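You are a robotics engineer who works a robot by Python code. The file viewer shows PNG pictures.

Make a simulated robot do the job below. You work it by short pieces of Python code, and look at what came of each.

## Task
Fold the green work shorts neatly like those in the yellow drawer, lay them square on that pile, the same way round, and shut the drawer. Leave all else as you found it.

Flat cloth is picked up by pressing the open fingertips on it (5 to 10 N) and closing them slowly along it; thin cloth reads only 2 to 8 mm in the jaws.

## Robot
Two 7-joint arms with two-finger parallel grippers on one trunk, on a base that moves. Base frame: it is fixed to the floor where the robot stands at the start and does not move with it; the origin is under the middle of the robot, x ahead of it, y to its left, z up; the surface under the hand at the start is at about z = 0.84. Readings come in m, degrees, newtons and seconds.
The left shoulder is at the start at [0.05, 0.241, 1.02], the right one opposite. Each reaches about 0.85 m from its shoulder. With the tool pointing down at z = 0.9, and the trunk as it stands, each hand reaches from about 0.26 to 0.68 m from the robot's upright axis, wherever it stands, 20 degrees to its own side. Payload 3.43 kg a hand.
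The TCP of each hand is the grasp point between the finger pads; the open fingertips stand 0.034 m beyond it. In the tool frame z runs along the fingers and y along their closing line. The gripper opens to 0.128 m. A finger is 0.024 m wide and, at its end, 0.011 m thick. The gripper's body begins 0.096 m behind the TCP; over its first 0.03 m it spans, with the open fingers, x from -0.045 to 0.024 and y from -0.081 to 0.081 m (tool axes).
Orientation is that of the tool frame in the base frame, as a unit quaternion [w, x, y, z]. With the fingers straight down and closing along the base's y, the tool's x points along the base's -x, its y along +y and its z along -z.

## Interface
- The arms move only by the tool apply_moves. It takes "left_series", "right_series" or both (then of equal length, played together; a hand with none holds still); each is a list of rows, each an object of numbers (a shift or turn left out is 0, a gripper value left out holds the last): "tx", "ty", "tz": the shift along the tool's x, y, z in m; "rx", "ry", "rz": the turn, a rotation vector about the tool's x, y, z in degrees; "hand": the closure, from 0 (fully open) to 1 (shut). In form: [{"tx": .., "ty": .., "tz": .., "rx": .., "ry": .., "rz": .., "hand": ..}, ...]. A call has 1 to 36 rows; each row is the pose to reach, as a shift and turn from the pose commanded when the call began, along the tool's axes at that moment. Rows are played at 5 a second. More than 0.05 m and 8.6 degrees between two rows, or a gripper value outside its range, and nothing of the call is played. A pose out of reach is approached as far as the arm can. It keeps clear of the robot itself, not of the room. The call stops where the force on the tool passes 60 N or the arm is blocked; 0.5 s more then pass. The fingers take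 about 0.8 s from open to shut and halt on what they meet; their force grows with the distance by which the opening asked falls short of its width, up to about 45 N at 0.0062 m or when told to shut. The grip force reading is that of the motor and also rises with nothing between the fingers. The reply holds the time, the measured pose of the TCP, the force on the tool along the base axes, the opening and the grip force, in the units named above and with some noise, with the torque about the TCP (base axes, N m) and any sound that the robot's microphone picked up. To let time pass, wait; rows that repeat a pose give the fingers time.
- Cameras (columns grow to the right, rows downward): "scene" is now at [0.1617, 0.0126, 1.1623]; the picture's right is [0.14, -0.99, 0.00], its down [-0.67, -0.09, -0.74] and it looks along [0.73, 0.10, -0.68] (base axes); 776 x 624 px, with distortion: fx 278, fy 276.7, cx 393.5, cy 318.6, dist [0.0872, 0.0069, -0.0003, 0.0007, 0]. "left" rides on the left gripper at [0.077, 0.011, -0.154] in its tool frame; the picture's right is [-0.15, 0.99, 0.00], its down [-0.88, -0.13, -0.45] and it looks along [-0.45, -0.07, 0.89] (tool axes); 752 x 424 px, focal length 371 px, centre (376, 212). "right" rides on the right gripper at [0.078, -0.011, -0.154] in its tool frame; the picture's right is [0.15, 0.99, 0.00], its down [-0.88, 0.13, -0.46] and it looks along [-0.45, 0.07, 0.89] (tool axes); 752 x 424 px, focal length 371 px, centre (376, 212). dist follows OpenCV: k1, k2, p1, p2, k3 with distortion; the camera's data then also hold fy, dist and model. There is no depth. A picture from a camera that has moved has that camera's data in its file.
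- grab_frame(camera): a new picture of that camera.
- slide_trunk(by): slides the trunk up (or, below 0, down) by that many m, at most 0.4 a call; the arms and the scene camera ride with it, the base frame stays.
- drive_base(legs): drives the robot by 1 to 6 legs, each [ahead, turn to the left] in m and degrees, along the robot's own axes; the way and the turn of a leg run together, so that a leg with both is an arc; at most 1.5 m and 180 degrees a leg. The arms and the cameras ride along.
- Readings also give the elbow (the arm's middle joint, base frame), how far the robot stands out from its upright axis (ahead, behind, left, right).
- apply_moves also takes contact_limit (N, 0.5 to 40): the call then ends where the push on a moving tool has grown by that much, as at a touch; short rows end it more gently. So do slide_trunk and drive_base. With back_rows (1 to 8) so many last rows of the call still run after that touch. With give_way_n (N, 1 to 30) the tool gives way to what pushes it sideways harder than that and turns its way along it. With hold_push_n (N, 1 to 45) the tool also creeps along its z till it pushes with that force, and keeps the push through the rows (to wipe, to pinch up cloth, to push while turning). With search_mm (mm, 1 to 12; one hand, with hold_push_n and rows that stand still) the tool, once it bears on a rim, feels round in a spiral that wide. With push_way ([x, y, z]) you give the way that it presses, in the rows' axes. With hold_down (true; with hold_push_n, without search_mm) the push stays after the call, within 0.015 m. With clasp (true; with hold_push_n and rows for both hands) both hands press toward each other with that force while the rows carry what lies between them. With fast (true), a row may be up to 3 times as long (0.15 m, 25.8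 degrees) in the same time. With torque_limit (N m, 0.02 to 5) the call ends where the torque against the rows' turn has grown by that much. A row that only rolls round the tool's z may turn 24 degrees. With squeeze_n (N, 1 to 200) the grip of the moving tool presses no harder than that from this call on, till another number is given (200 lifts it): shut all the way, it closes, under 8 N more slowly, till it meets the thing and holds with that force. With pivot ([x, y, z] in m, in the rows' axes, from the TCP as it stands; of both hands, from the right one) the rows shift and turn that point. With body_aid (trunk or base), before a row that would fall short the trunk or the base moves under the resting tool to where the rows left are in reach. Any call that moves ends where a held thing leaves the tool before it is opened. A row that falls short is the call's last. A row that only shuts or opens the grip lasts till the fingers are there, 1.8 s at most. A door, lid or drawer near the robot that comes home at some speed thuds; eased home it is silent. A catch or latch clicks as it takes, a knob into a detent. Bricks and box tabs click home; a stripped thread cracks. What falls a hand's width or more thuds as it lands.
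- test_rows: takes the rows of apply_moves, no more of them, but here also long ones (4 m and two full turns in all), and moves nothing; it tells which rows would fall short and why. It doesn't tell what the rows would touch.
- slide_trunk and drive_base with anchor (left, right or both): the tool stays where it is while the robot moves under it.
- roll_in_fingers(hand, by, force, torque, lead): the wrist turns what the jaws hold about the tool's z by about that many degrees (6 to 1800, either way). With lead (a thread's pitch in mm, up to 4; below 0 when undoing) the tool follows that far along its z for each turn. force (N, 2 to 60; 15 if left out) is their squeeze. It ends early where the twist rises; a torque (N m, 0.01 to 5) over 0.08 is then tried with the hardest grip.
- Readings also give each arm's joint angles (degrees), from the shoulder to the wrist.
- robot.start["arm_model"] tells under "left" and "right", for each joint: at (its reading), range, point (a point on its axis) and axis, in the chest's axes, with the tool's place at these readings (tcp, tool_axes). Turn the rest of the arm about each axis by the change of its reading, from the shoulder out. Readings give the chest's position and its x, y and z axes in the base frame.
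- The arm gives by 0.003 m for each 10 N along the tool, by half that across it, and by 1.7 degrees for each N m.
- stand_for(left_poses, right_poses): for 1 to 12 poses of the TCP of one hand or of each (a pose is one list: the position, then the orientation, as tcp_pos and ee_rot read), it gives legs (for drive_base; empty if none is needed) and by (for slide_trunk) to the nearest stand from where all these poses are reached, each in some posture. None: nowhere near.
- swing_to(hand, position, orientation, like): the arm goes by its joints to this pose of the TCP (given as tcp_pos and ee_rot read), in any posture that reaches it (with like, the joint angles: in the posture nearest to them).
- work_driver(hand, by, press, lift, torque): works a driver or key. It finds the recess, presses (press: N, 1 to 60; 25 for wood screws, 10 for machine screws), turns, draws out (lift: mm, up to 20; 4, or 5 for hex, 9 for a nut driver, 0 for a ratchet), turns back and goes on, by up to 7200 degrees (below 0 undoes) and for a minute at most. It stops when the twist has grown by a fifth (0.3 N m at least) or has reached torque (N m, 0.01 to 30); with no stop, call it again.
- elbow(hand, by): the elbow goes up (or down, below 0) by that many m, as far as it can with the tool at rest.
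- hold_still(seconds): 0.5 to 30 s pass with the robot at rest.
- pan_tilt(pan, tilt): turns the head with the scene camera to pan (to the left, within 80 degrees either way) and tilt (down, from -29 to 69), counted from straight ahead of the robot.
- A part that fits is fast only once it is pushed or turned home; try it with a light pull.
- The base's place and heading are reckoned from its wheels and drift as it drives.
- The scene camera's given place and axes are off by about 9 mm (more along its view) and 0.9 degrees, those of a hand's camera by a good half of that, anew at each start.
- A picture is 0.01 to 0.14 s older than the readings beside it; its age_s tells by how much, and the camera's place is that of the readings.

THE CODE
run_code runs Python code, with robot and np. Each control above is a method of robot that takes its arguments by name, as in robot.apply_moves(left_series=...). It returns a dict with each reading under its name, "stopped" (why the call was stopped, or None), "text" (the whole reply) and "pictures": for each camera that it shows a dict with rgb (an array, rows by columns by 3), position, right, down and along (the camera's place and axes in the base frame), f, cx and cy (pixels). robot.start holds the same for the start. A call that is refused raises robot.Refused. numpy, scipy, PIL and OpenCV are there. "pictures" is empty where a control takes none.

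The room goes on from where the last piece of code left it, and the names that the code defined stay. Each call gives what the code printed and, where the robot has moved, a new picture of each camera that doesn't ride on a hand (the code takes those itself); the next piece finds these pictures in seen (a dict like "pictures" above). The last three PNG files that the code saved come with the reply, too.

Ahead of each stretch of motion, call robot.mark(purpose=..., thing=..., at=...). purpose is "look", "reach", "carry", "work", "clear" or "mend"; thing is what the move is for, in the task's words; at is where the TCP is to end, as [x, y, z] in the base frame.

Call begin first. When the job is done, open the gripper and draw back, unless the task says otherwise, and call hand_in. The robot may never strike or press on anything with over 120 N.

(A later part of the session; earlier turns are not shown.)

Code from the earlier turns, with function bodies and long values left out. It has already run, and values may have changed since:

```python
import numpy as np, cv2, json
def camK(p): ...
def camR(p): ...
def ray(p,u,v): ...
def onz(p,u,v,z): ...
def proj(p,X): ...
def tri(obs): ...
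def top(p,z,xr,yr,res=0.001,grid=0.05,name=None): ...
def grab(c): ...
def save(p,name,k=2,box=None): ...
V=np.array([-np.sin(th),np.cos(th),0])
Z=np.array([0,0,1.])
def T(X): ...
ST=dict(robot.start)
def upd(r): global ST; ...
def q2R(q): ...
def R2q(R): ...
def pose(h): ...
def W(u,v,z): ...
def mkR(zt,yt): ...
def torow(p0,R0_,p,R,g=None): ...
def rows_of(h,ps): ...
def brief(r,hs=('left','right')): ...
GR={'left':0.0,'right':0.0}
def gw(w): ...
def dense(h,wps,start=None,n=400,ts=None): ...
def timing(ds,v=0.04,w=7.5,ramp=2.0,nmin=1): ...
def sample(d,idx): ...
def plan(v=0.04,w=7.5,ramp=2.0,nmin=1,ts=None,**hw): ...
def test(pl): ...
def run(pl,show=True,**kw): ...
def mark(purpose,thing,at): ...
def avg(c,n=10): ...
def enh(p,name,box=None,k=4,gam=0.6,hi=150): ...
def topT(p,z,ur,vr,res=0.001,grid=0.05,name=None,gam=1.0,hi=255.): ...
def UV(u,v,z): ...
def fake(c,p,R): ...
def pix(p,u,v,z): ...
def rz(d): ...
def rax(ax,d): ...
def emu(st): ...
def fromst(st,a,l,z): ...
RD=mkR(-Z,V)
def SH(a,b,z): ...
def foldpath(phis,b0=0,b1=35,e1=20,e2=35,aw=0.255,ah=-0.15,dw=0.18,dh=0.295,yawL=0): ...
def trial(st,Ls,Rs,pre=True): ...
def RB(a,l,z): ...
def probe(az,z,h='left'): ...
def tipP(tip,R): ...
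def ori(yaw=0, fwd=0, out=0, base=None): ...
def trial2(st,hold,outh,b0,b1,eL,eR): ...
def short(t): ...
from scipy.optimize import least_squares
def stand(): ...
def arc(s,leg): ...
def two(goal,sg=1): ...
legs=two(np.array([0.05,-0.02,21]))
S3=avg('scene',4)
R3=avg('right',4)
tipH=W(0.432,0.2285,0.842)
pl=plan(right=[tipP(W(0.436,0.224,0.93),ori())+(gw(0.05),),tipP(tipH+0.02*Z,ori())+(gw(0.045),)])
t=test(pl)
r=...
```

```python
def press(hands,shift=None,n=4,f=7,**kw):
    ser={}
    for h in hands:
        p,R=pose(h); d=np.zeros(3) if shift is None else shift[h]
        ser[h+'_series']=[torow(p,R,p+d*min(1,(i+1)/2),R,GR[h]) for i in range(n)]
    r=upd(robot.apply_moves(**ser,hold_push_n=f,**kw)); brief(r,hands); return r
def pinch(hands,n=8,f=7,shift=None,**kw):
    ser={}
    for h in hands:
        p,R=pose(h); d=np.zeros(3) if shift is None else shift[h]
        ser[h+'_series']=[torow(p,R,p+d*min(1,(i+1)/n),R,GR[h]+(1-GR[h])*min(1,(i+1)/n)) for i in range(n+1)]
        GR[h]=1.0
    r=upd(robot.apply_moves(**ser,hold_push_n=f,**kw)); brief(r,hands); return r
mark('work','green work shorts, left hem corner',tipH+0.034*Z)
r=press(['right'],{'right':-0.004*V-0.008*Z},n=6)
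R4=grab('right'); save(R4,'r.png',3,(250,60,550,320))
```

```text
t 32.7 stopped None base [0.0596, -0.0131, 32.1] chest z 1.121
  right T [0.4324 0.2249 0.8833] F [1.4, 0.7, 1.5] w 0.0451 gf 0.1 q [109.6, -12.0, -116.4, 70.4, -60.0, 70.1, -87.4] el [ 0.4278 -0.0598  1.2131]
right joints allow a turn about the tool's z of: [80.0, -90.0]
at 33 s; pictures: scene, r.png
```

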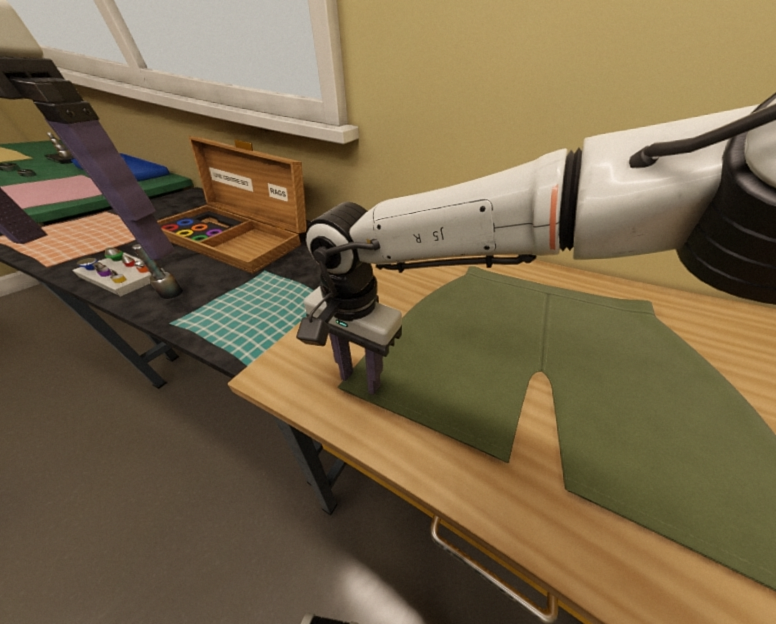

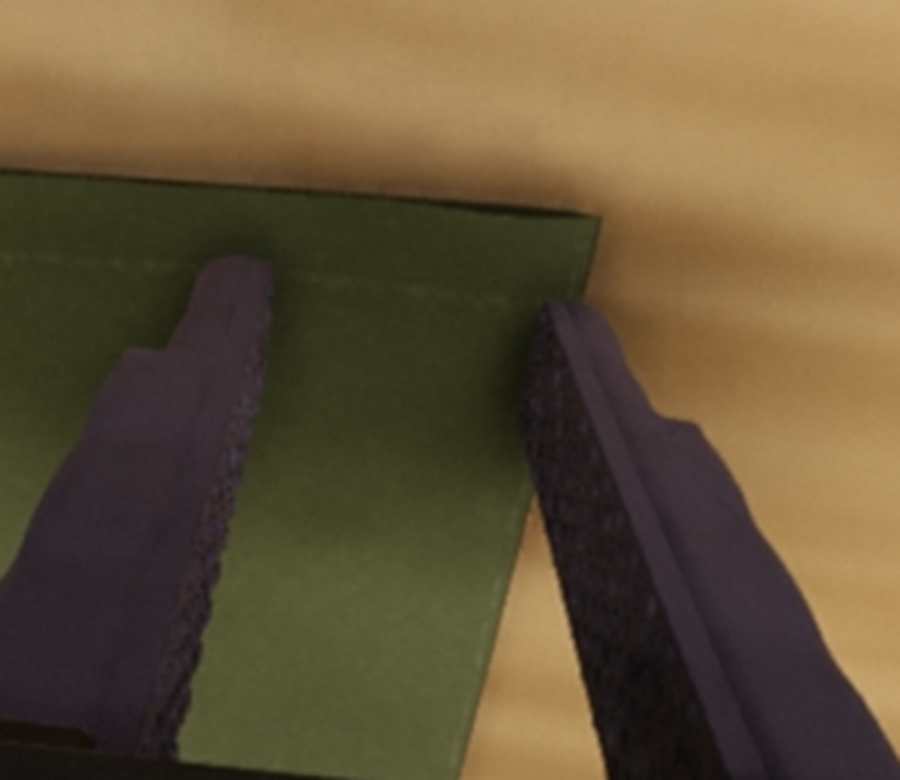

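```python
r=press(['right'],n=6)
print(r['text'][-200:])
if r['right_force'][2]>5:
    r=pinch(['right'])
    R4=avg('right',3); enh(R4,'r.png',(250,60,550,320),4,0.8,160); S4=grab('scene'); enh(S4,'s.png',(290,330,450,440),8,0.8,180)
```

```text
t 34.3 stopped None base [0.0596, -0.0131, 32.1] chest z 1.1211
  right T [0.4323 0.2248 0.8769] F [1.2, 0.6, 4.3] w 0.0451 gf 0.1 q [108.9, -12.2, -116.8, 70.4, -60.5, 69.5, -87.2] el [ 0.429 -0.059  1.21 ]
right joints allow a turn about the tool's z of: [80.0, -90.0]
 32.1]
stands out: [0.48, 0.28, 0.57, 0.3]
chest position: [0.0627, -0.0139, 1.1211]
chest axes: [[0.8482, 0.5297, 0.0001], [-0.5297, 0.8482, 0.0], [-0.0001, -0.0001, 1.0]]
head pan, tilt: [7.9, 42.6]
at 34 s; pictures: scene
```

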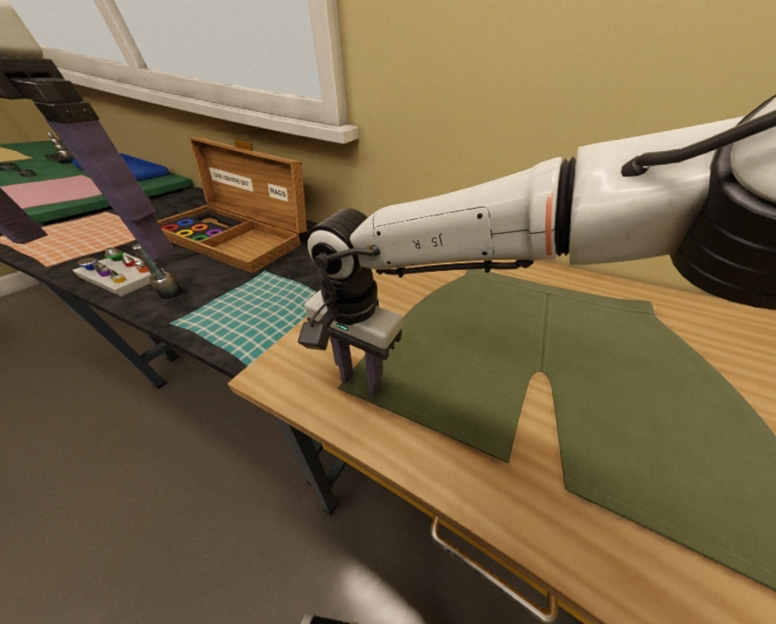

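```python
def pinch(hands,n=8,f=8,lead=3,shift=None,down=0.0,**kw):
    ser={}
    for h in hands:
        p,R=pose(h); d=np.zeros(3) if shift is None else shift[h]; dn=-Z*(down[h] if isinstance(down,dict) else down)
        ser[h+'_series']=[torow(p,R,p+dn*min(1,(i+1)/max(1,lead-2)),R,GR[h]) for i in range(lead)]+[torow(p,R,p+dn+d*min(1,(i+1)/n),R,GR[h]+(1-GR[h])*min(1,(i+1)/n)) for i in range(n+1)]
        GR[h]=1.0
    r=upd(robot.apply_moves(**ser,hold_push_n=f,**kw)); brief(r,hands); return r
r=pinch(['right'],lead=3,down=0.0015)
R4=avg('right',3); enh(R4,'r.png',(250,60,550,320),4,0.8,160); S4=grab('scene'); enh(S4,'s.png',(290,330,450,440),8,0.8,180)
```

```text
t 38.9 stopped None base [0.0596, -0.0131, 32.1] chest z 1.1211
  right T [0.4329 0.2254 0.8763] F [2.5, 0.3, 10.2] w 0.0024 gf 45.2 q [108.6, -12.2, -116.7, 70.1, -60.6, 69.6, -87.2] el [ 0.429 -0.059  1.208]
right joints allow a turn about the tool's z of: [80.0, -90.0]
at 39 s; pictures: scene, r.png, s.png
```

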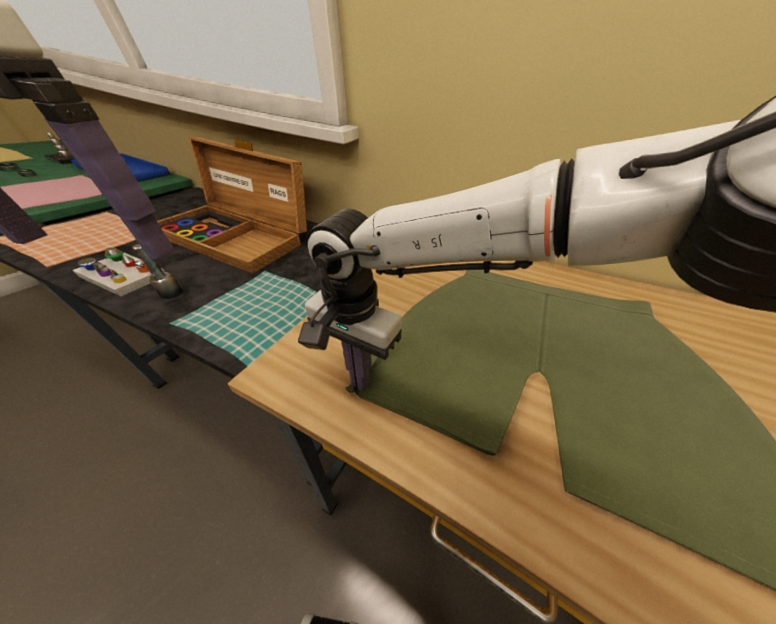

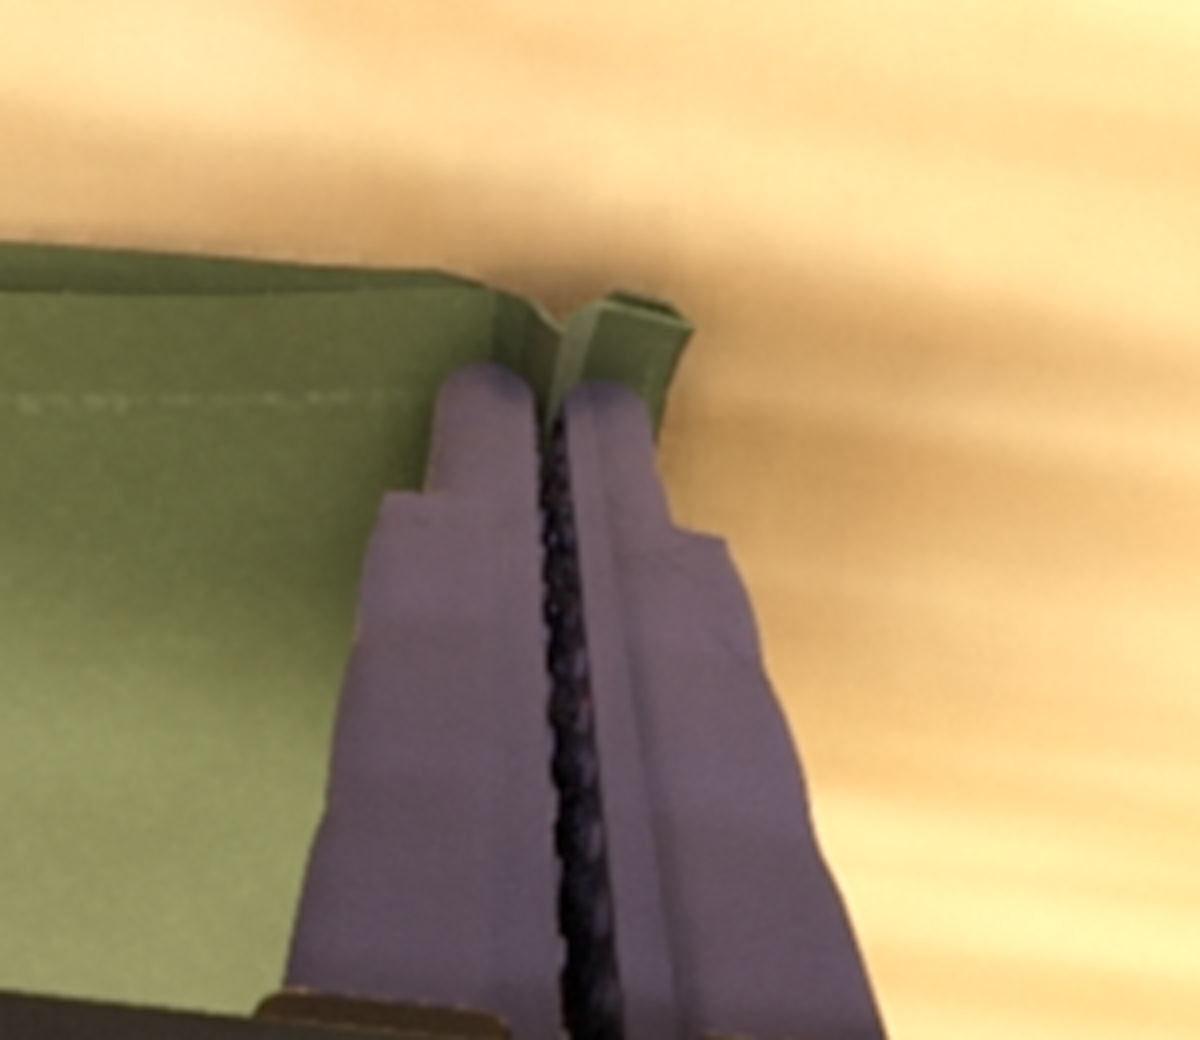

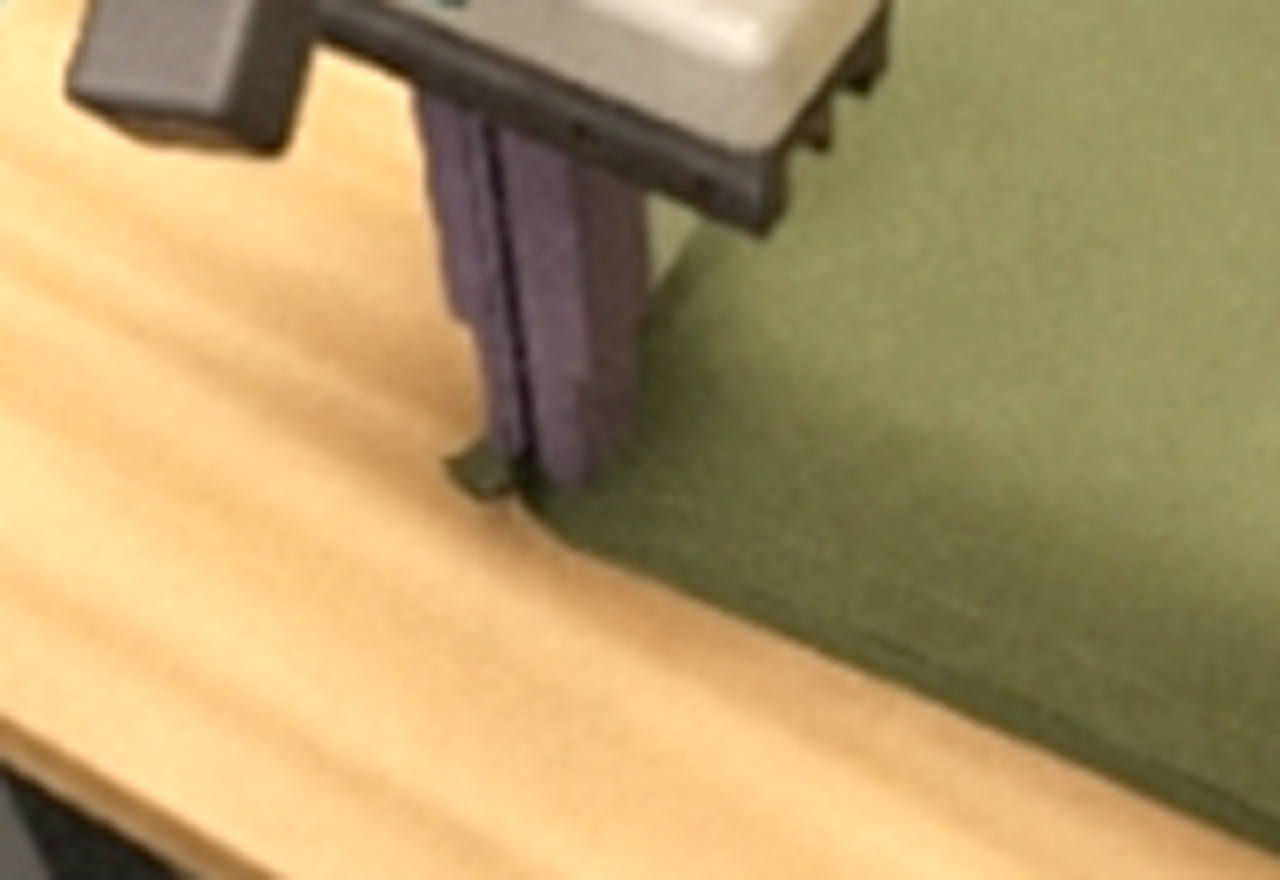

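```python
hold=tipP(W(0.55,0.055,1.015),ori(0,0,40))
pl=plan(v=0.03,w=6,right=[tipP(W(0.45,0.195,0.915),ori(0,0,8)),tipP(W(0.50,0.125,0.99),ori(0,0,25)),hold])
t=test(pl);print(t)
if 'every row' in t:
    mark('work','green work shorts, left leg',hold[0])
    r=run(pl); R4=avg('right',2); enh(R4,'r.png',None,2,0.8,200); S4=grab('scene'); enh(S4,'s.png',(280,150,776,560),3,0.9,220)
```

```text
every row is in reach
rows 12
t 41.7 stopped None base [0.0596, -0.013, 32.1] chest z 1.1214
  right T [0.5498 0.0322 1.0365] F [-0.5, 1.0, 1.8] w 0.0024 gf 44.8 q [116.8, 54.0, -106.0, 107.6, -58.7, 53.6, -113.0] el [ 0.4398 -0.3984  1.206 ]
right joints allow a turn about the tool's z of: [310.0, -60.0]
at 42 s; pictures: scene, r.png, s.png
```

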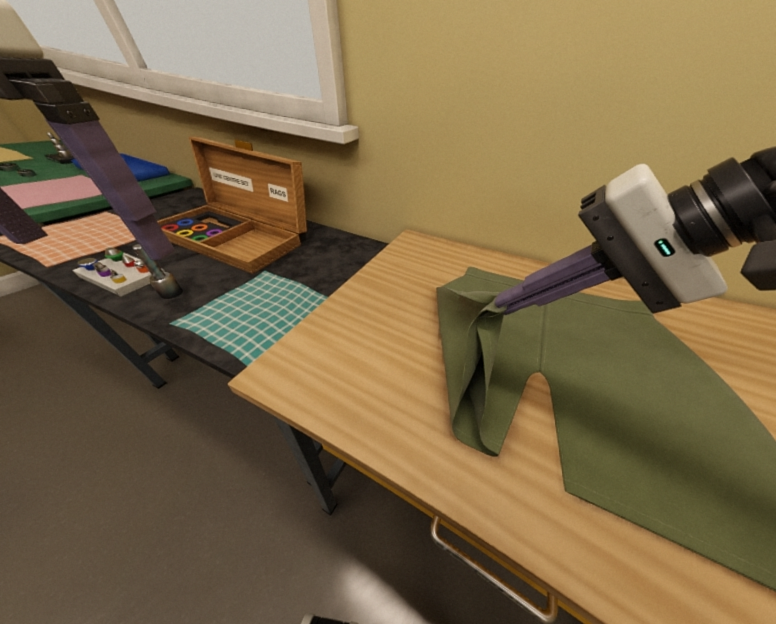

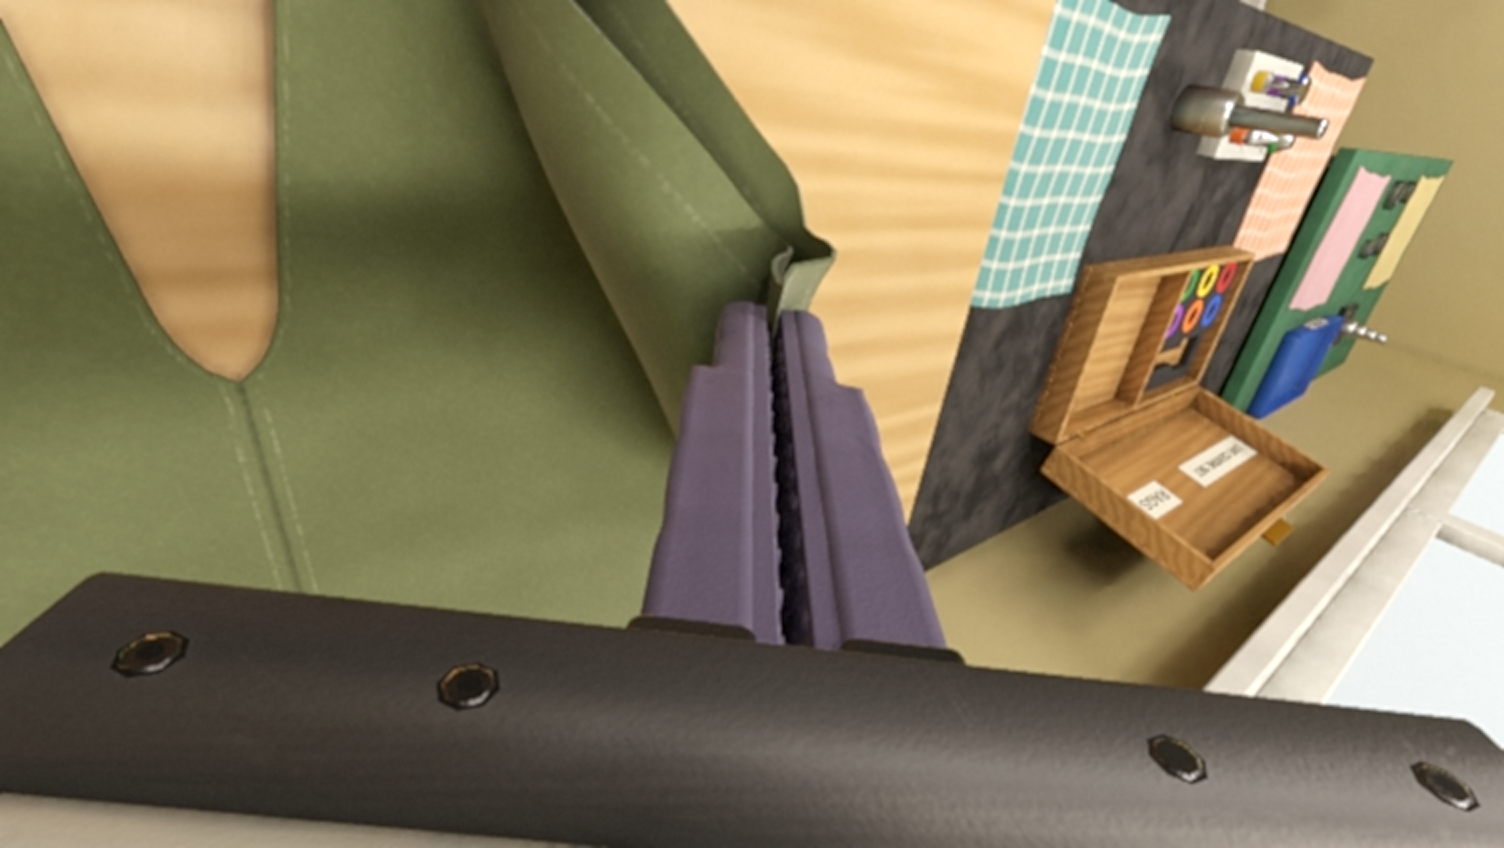

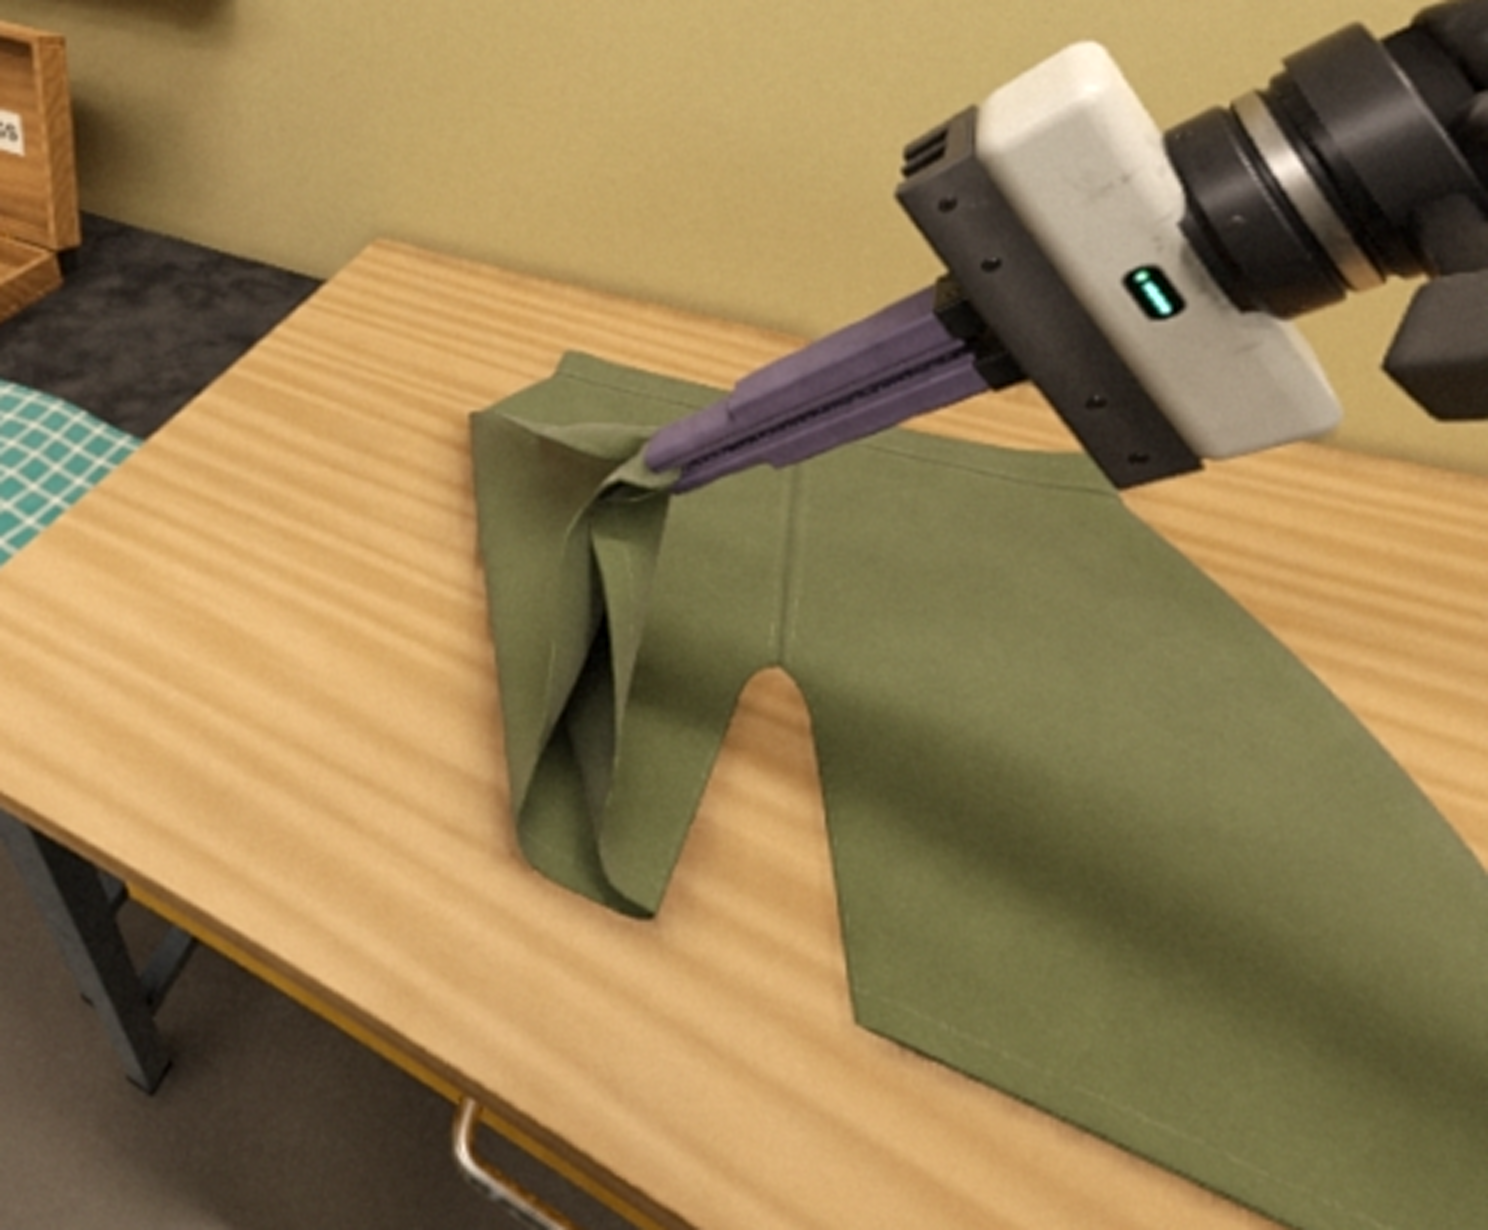

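```python
def trial3(st,b0,b1,eL,eR,yl=-8):
    e=emu(st); Rn=rz(st[2])*RD
    Hh=pose('right')
    W0=W(0.858,0.16,0.842)
    l=[tipP(W(0.82,0.18,1.03),ori(yl,b0)),tipP(W0+0.05*Z,ori(yl,b0)),tipP(W0,ori(yl,b0)),tipP(W(0.86,0.10,0.95),ori(-5,b0+5)),tipP(W(0.865,-0.02,1.0),ori(3,(b0+b1)/2,eL/2)),tipP(W(0.87,-0.13,0.95),ori(10,b1,eL)),tipP(W(0.88,-0.20,0.855),ori(12,b1,eL))]
    r_=[Hh]*3+[tipP(W(0.5,0.03,1.07),ori(0,0,40)),tipP(W(0.46,-0.06,1.10),ori(3,0,40)),tipP(W(0.47,-0.25,1.02),ori(7,0,eR)),tipP(W(0.475,-0.35,0.855),ori(7,0,eR))]
    return robot.test_rows(left_series=rows_of('left',[e(*x) for x in l]),right_series=rows_of('right',[e(*x) for x in r_]))['text']
for st,args in [((0.13,-0.03,-28,0),(8,28,0,35)),((0.125,-0.03,-28,0),(8,30,0,35)),((0.125,-0.03,-30,0),(0,30,0,35)),((0.135,-0.03,-26,0),(8,30,0,35)),((0.135,-0.03,-30,0),(8,30,8,35))]:
    print(st,args,short(trial3(st,*args)))
s=stand(); print(s, arc(s,(0.078,-48.5)))
```

```text
(0.13, -0.03, -28, 0) (8, 28, 0, 35) every row is in reach
(0.125, -0.03, -28, 0) (8, 30, 0, 35) every row is in reach
(0.125, -0.03, -30, 0) (0, 30, 0, 35) every row is in reach
(0.135, -0.03, -26, 0) (8, 30, 0, 35) every row is in reach
(0.135, -0.03, -30, 0) (8, 30, 8, 35) every row is in reach
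[ 0.0557 -0.0249 20.3   ] [  0.13121222  -0.03011411 -28.2       ]
at 43 s; pictures: scene
```

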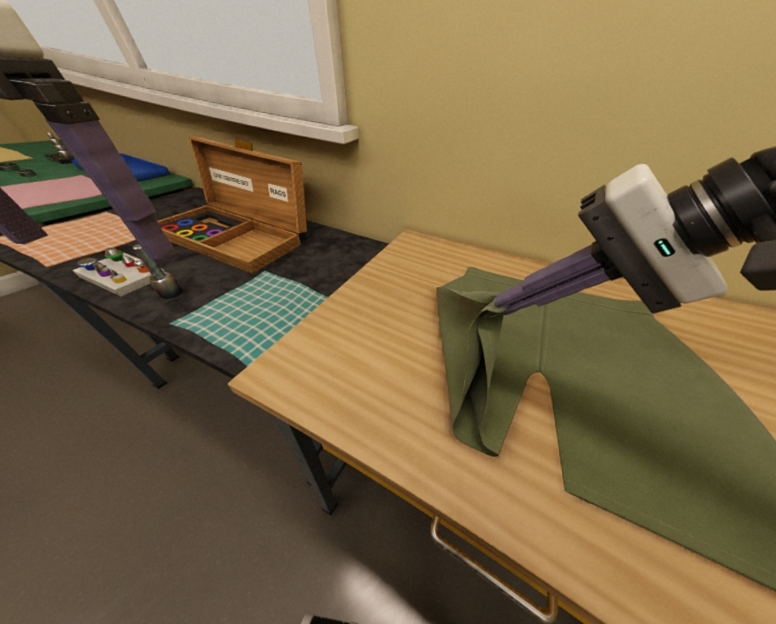

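```python
st2=(0.131,-0.03,-28.2,0); e=emu(st2)
tg=e(*tipP(W(0.82,0.19,1.03),ori(-5,8)))
pl=plan(left=[tg+(gw(0.05),)])
t=test(pl);print(t,T(tg[0]))
if 'every row' in t:
    mark('reach','green work shorts, left waist corner',W(0.858,0.16,0.876))
    run(pl)
    r=upd(robot.drive_base(legs=[[0.078,-48.5]],anchor='right')); brief(r); print(stand())
    S5=avg('scene',3); L5=avg('left',3); save(L5,'l.png',1.6)
    topT(S5,0.846,(0.3,1.05),(-0.5,0.45),0.0008,name='c.png')
    topT(L5,0.846,(0.65,1.05),(-0.1,0.4),0.0005,name='b.png')
```

```text
every row is in reach [0.344  0.6336 1.0637]
rows 7
t 45.1 stopped None base [0.0596, -0.0131, 32.1] chest z 1.12
  left T [0.3439 0.634  1.0635] F [-0.6, -1.9, 0.5] w 0.0503 gf 0.1 q [134.2, 61.8, -123.6, 69.4, -77.7, 95.7, -153.8] el [0.0469 0.5081 1.2249]
left joints allow a turn about the tool's z of: [10.0, -320.0]
t 52.6 stopped None base [0.1381, -0.0015, -17.7] chest z 1.1212
  left T [0.8208 0.1765 1.0641] F [-0.6, -2.3, 0.3] w 0.0503 gf 0.0 q [133.3, 61.9, -122.3, 69.4, -78.2, 96.1, -153.5] el [0.5343 0.3226 1.224 ]
  right T [0.5493 0.0237 1.0367] F [-1.4, -2.9, 3.5] w 0.0024 gf 45.0 q [105.6, -8.8, -90.8, 72.2, -47.7, 60.4, -134.1] el [ 0.3443 -0.3518  1.202 ]
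[  0.1349  -0.0297 -29.5   ]
at 53 s; pictures: scene, l.png, c.png, b.png
```

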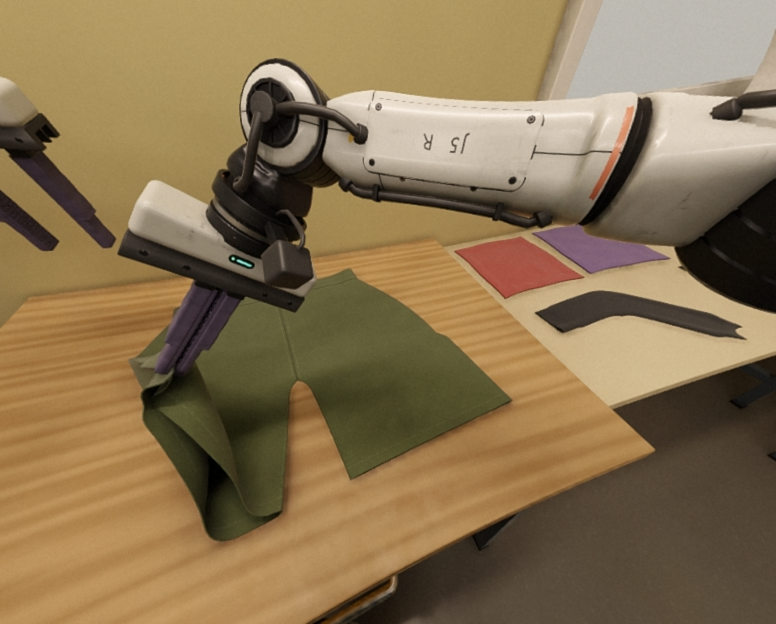

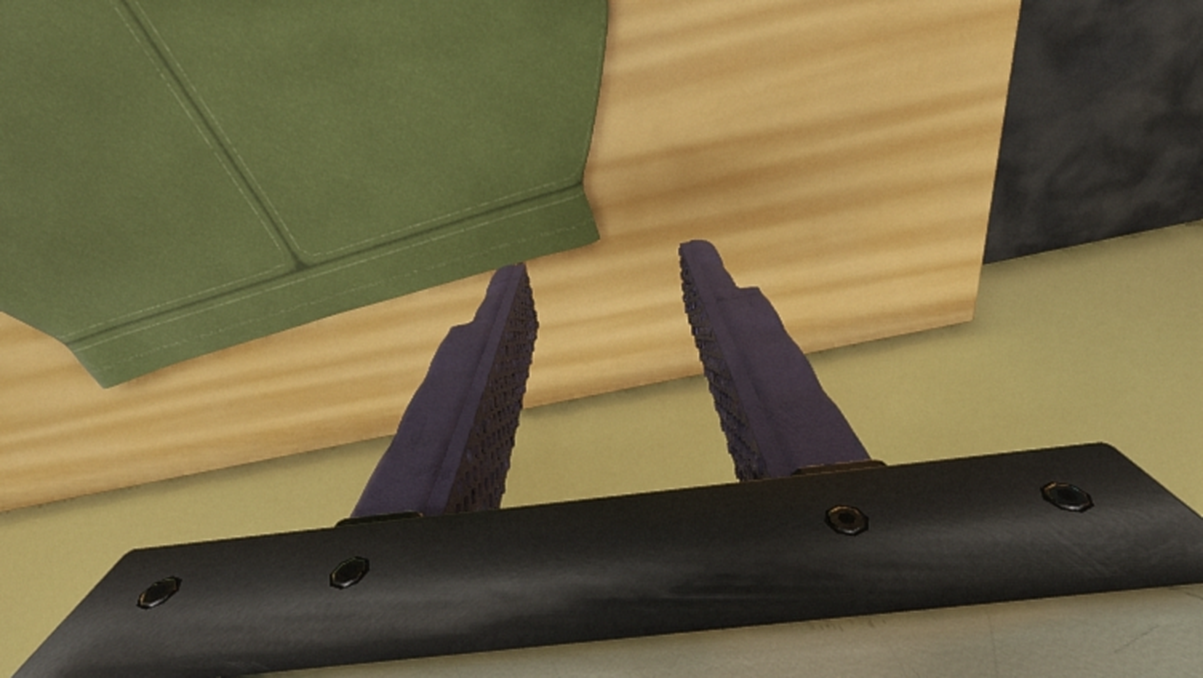

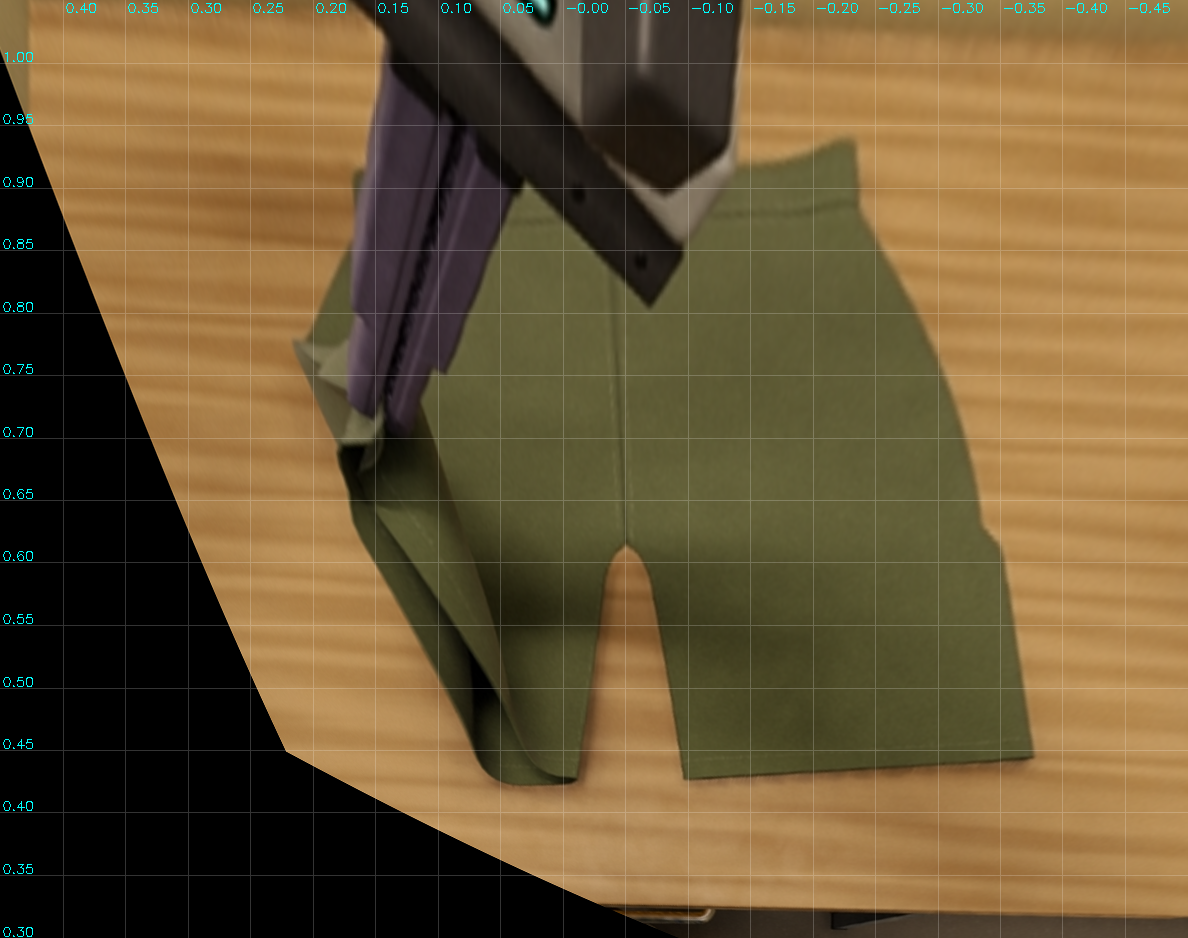

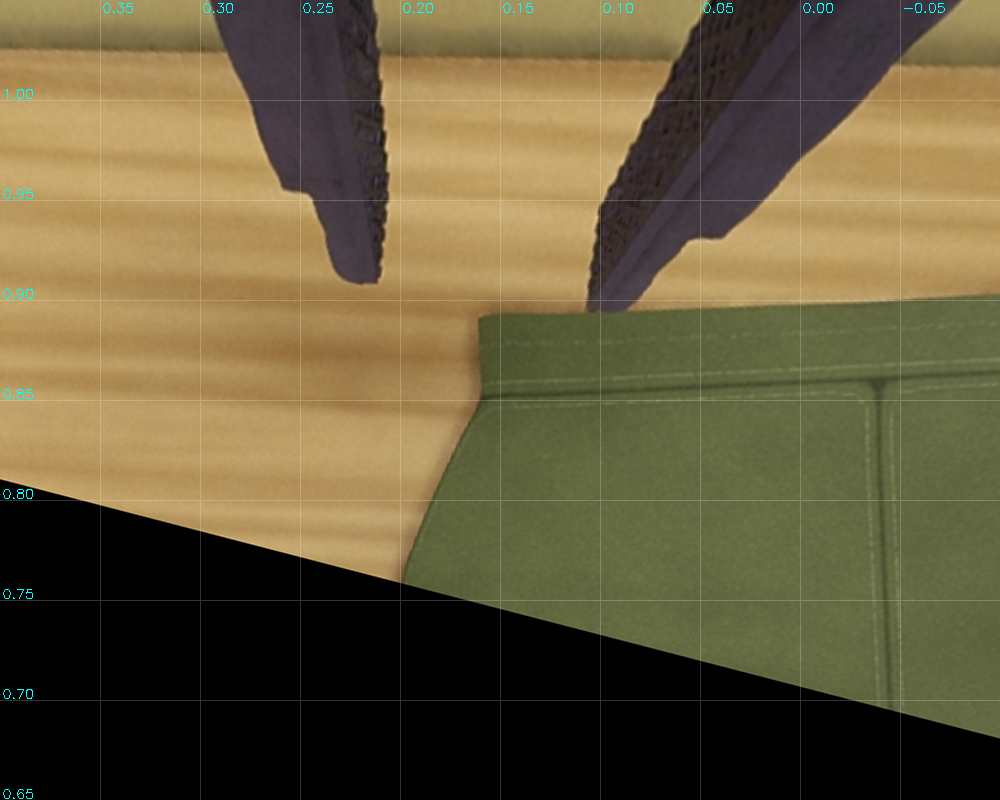

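```python
print([T(onz(L5,u/1.6,v/1.6,0.848)) for u,v in [(599,238),(583,184),(299,266),(108,388),(66,345)]])
tipW=W(0.864,0.146,0.858); RW=ori(0,8)
pl=plan(left=[tipP(W(0.858,0.150,0.91),RW)+(gw(0.042),),tipP(tipW,RW)+(gw(0.042),)])
t=test(pl);print(t)
if 'every row' in t:
    r=run(pl); L6=avg('left',3); enh(L6,'l.png',(230,40,530,300),4,0.8,220)
```

```text
[array([0.89  , 0.1608, 0.848 ]), array([0.8519, 0.1604, 0.848 ]), array([ 0.8576, -0.0385,  0.848 ]), array([ 0.9137, -0.2331,  0.848 ]), array([ 0.8717, -0.2335,  0.848 ])]
every row is in reach
rows 7
t 55.7 stopped None base [0.1381, -0.0015, -17.7] chest z 1.1212
  left T [0.8591 0.1457 0.8917] F [-0.2, -0.3, 1.7] w 0.0433 gf 0.0 q [109.8, 58.5, -122.5, 66.6, -79.0, 73.9, -145.8] el [0.5687 0.2919 1.171 ]
left joints allow a turn about the tool's z of: [20.0, -320.0]
at 56 s; pictures: scene, l.png
```

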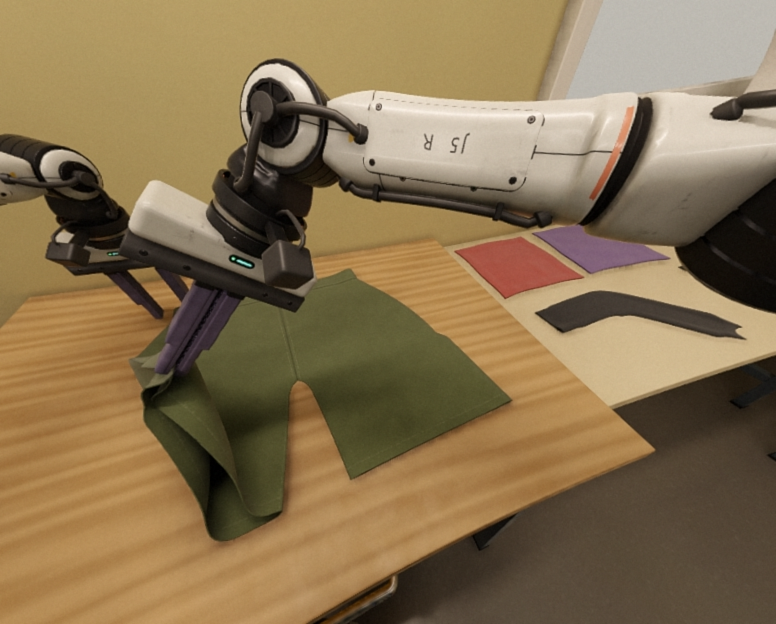

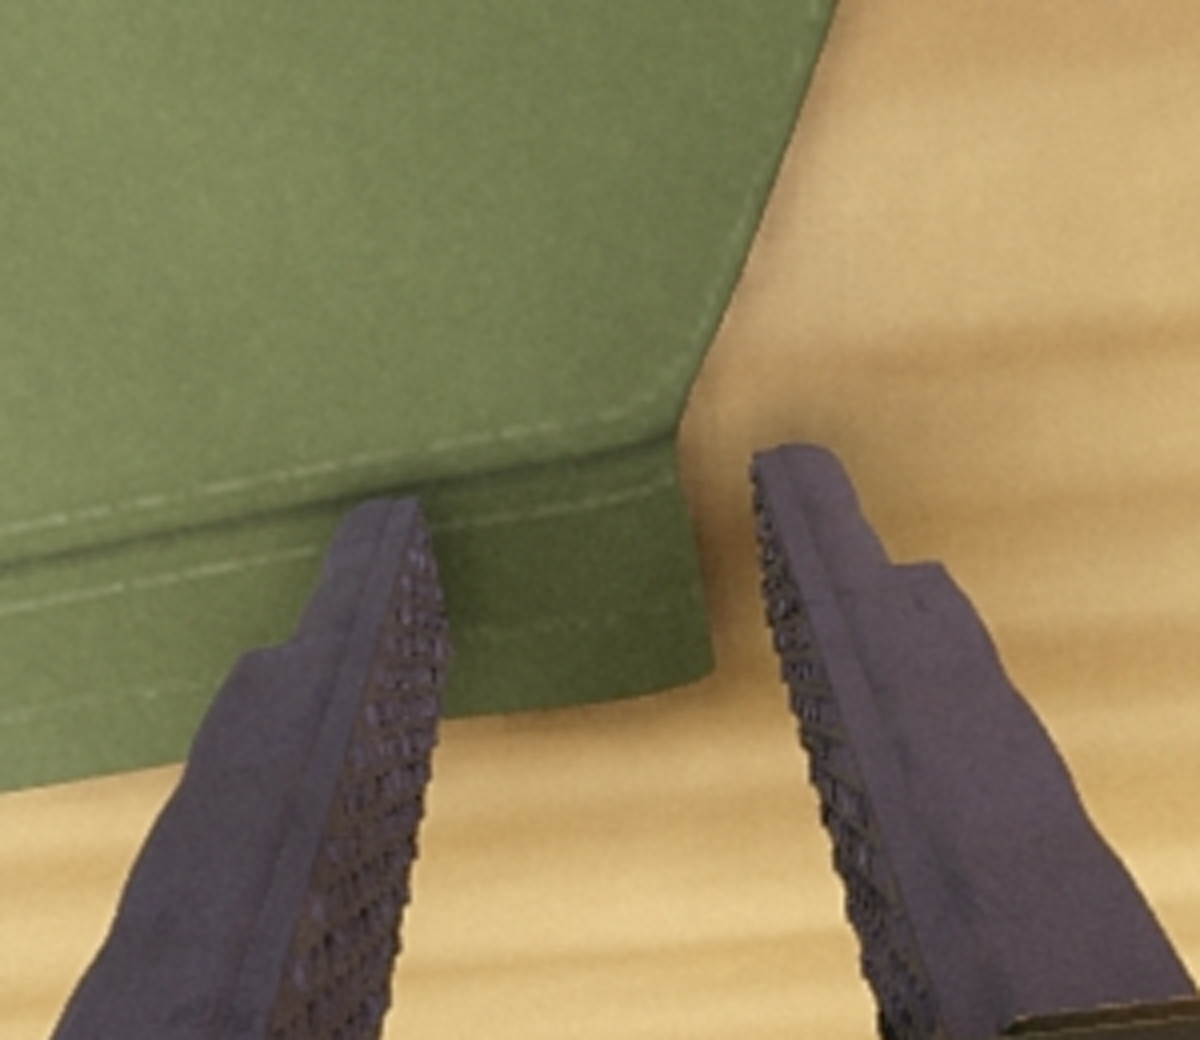

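```python
mark('work','green work shorts, left waist corner',W(0.86,0.125,0.877))
def pinch(hands,n=7,f=8,lead=5,shift=None,down=None,**kw):
    ser={}
    for h in hands:
        p,R=pose(h); d=np.zeros(3) if shift is None else shift[h]; dn=np.zeros(3) if down is None else down[h]
        k=max(1,lead-3)
        ser[h+'_series']=[torow(p,R,p+dn*min(1,(i+1)/k),R,GR[h]) for i in range(lead)]+[torow(p,R,p+dn+d*min(1,max(0,i)/n),R,GR[h]+(1-GR[h])*min(1,(i+1)/n)) for i in range(n+1)]
        GR[h]=1.0
    r=upd(robot.apply_moves(**ser,hold_push_n=f,**kw)); brief(r,hands); return r
r=pinch(['left'],lead=6,down={'left':-0.0145*Z-0.003*V},shift={'left':-0.016*V})
L6=avg('left',3); enh(L6,'l.png',(230,40,530,300),4,0.8,220)
```

```text
t 63.6 stopped None base [0.1382, -0.0015, -17.7] chest z 1.1212
  left T [0.8602 0.127  0.8798] F [-1.3, 3.3, 9.1] w 0.0077 gf 42.5 q [107.4, 56.2, -121.8, 66.2, -79.3, 72.1, -143.3] el [0.5753 0.2793 1.167 ]
left joints allow a turn about the tool's z of: [30.0, -320.0]
at 64 s; pictures: scene, l.png
```

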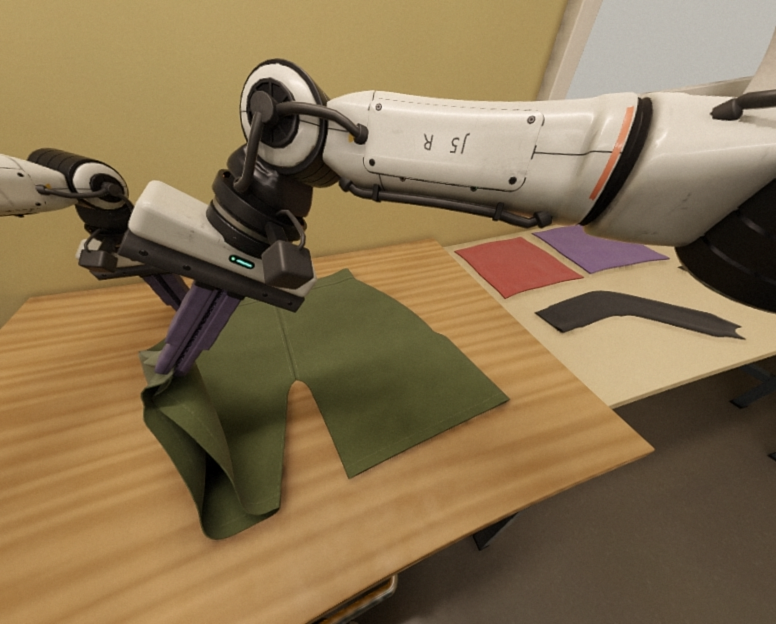

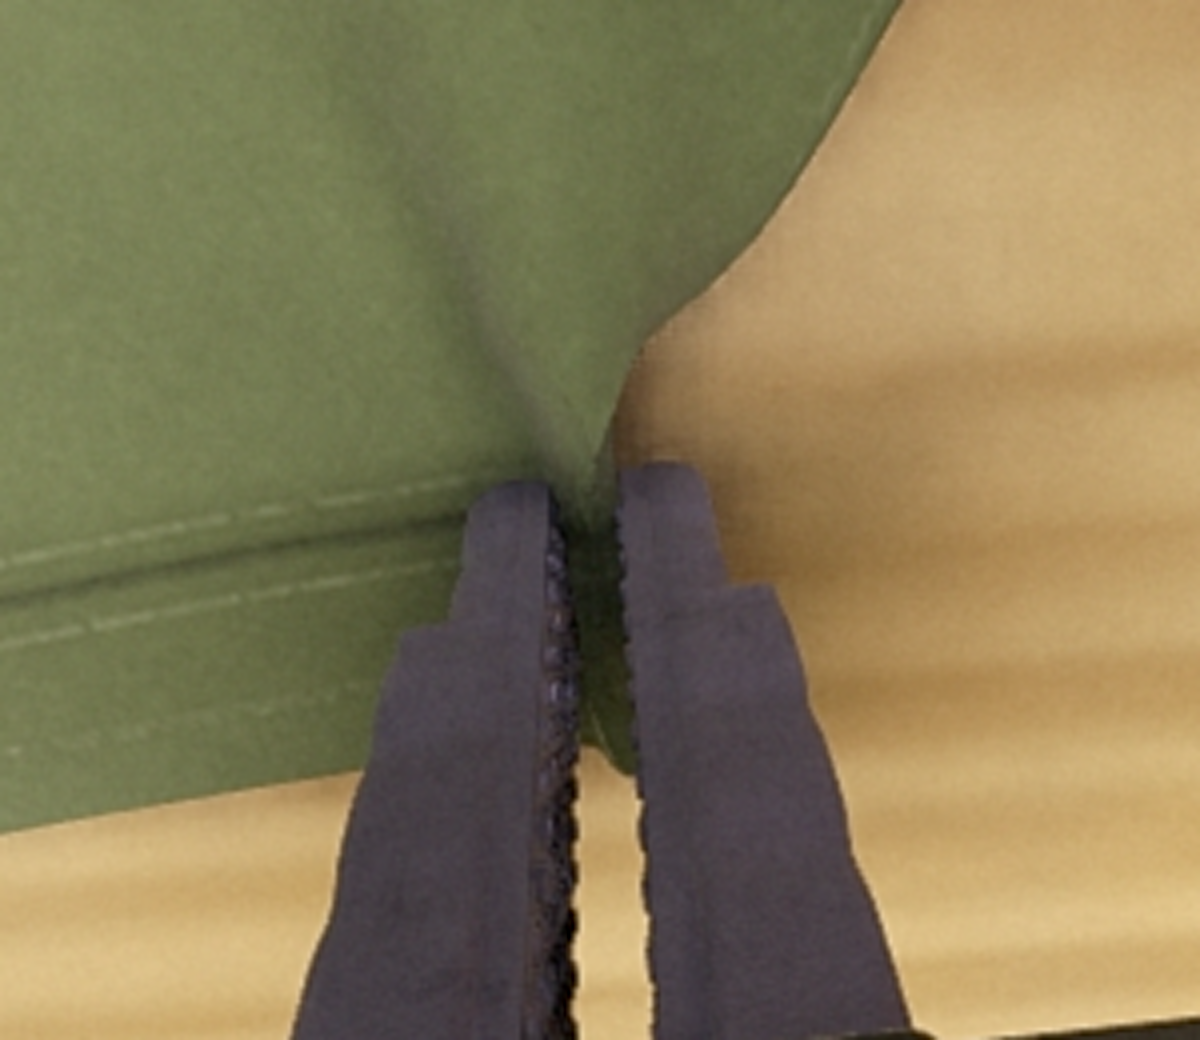

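```python
S6=avg('scene',3)
print([T(onz(S6,u,v,0.844)) for u,v in [(509,400),(348,477),(297,379),(347,269),(279,307)]])
def tips(h):
    p,R=pose(h); return T(p+R.apply([0,0,0.034]))
print(tips('left'),tips('right'))
Lw=[tipP(W(0.864,0.10,0.905),ori(0,10)),tipP(W(0.866,0.045,0.965),ori(2,14)),tipP(W(0.87,-0.03,0.99),ori(4,18))]
Rw=[tipP(W(0.53,0.03,1.04),ori(0,0,40)),tipP(W(0.50,-0.005,1.075),ori(2,0,38)),tipP(W(0.475,-0.055,1.095),ori(4,0,35))]
pl=plan(v=0.025,w=6,ts=[0,1,2,3],left=Lw,right=Rw)
t=test(pl);print(t)
if 'every row' in t:
    mark('work','green work shorts, lengthwise fold',Rw[-1][0])
    r=run(pl); S7=grab('scene'); enh(S7,'s.png',(100,200,560,560),3.5,0.9,220); L7=grab('left'); save(L7,'l.png',1.6);R7=grab('right'); save(R7,'r.png',1.6)
```

```text
[array([ 0.4457, -0.3736,  0.844 ]), array([ 0.4309, -0.0949,  0.844 ]), array([ 0.6185, -0.0504,  0.844 ]), array([ 0.9398, -0.2254,  0.844 ]), array([ 0.8381, -0.0388,  0.844 ])]
[0.8651 0.1272 0.8462] [0.5492 0.0453 1.011 ]
every row is in reach
rows 12
t 66.5 stopped None base [0.1382, -0.0015, -17.7] chest z 1.1206
  left T [ 0.859  -0.0301  1.0185] F [0.3, 0.8, 1.8] w 0.0075 gf 39.6 q [117.0, 37.0, -117.0, 63.1, -80.9, 80.7, -124.3] el [0.5837 0.1876 1.23  ]
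  right T [ 0.4776 -0.0744  1.1228] F [-3.0, -1.3, 1.9] w 0.0024 gf 44.8 q [114.7, 8.1, -84.1, 85.1, -41.8, 75.2, -133.8] el [ 0.289  -0.4261  1.252 ]
left joints allow a turn about the tool's z of: [40.0, -300.0]  |right joints allow a turn about the tool's z of: [360.0, -50.0]
at 68 s; pictures: scene, s.png, l.png, r.png
```

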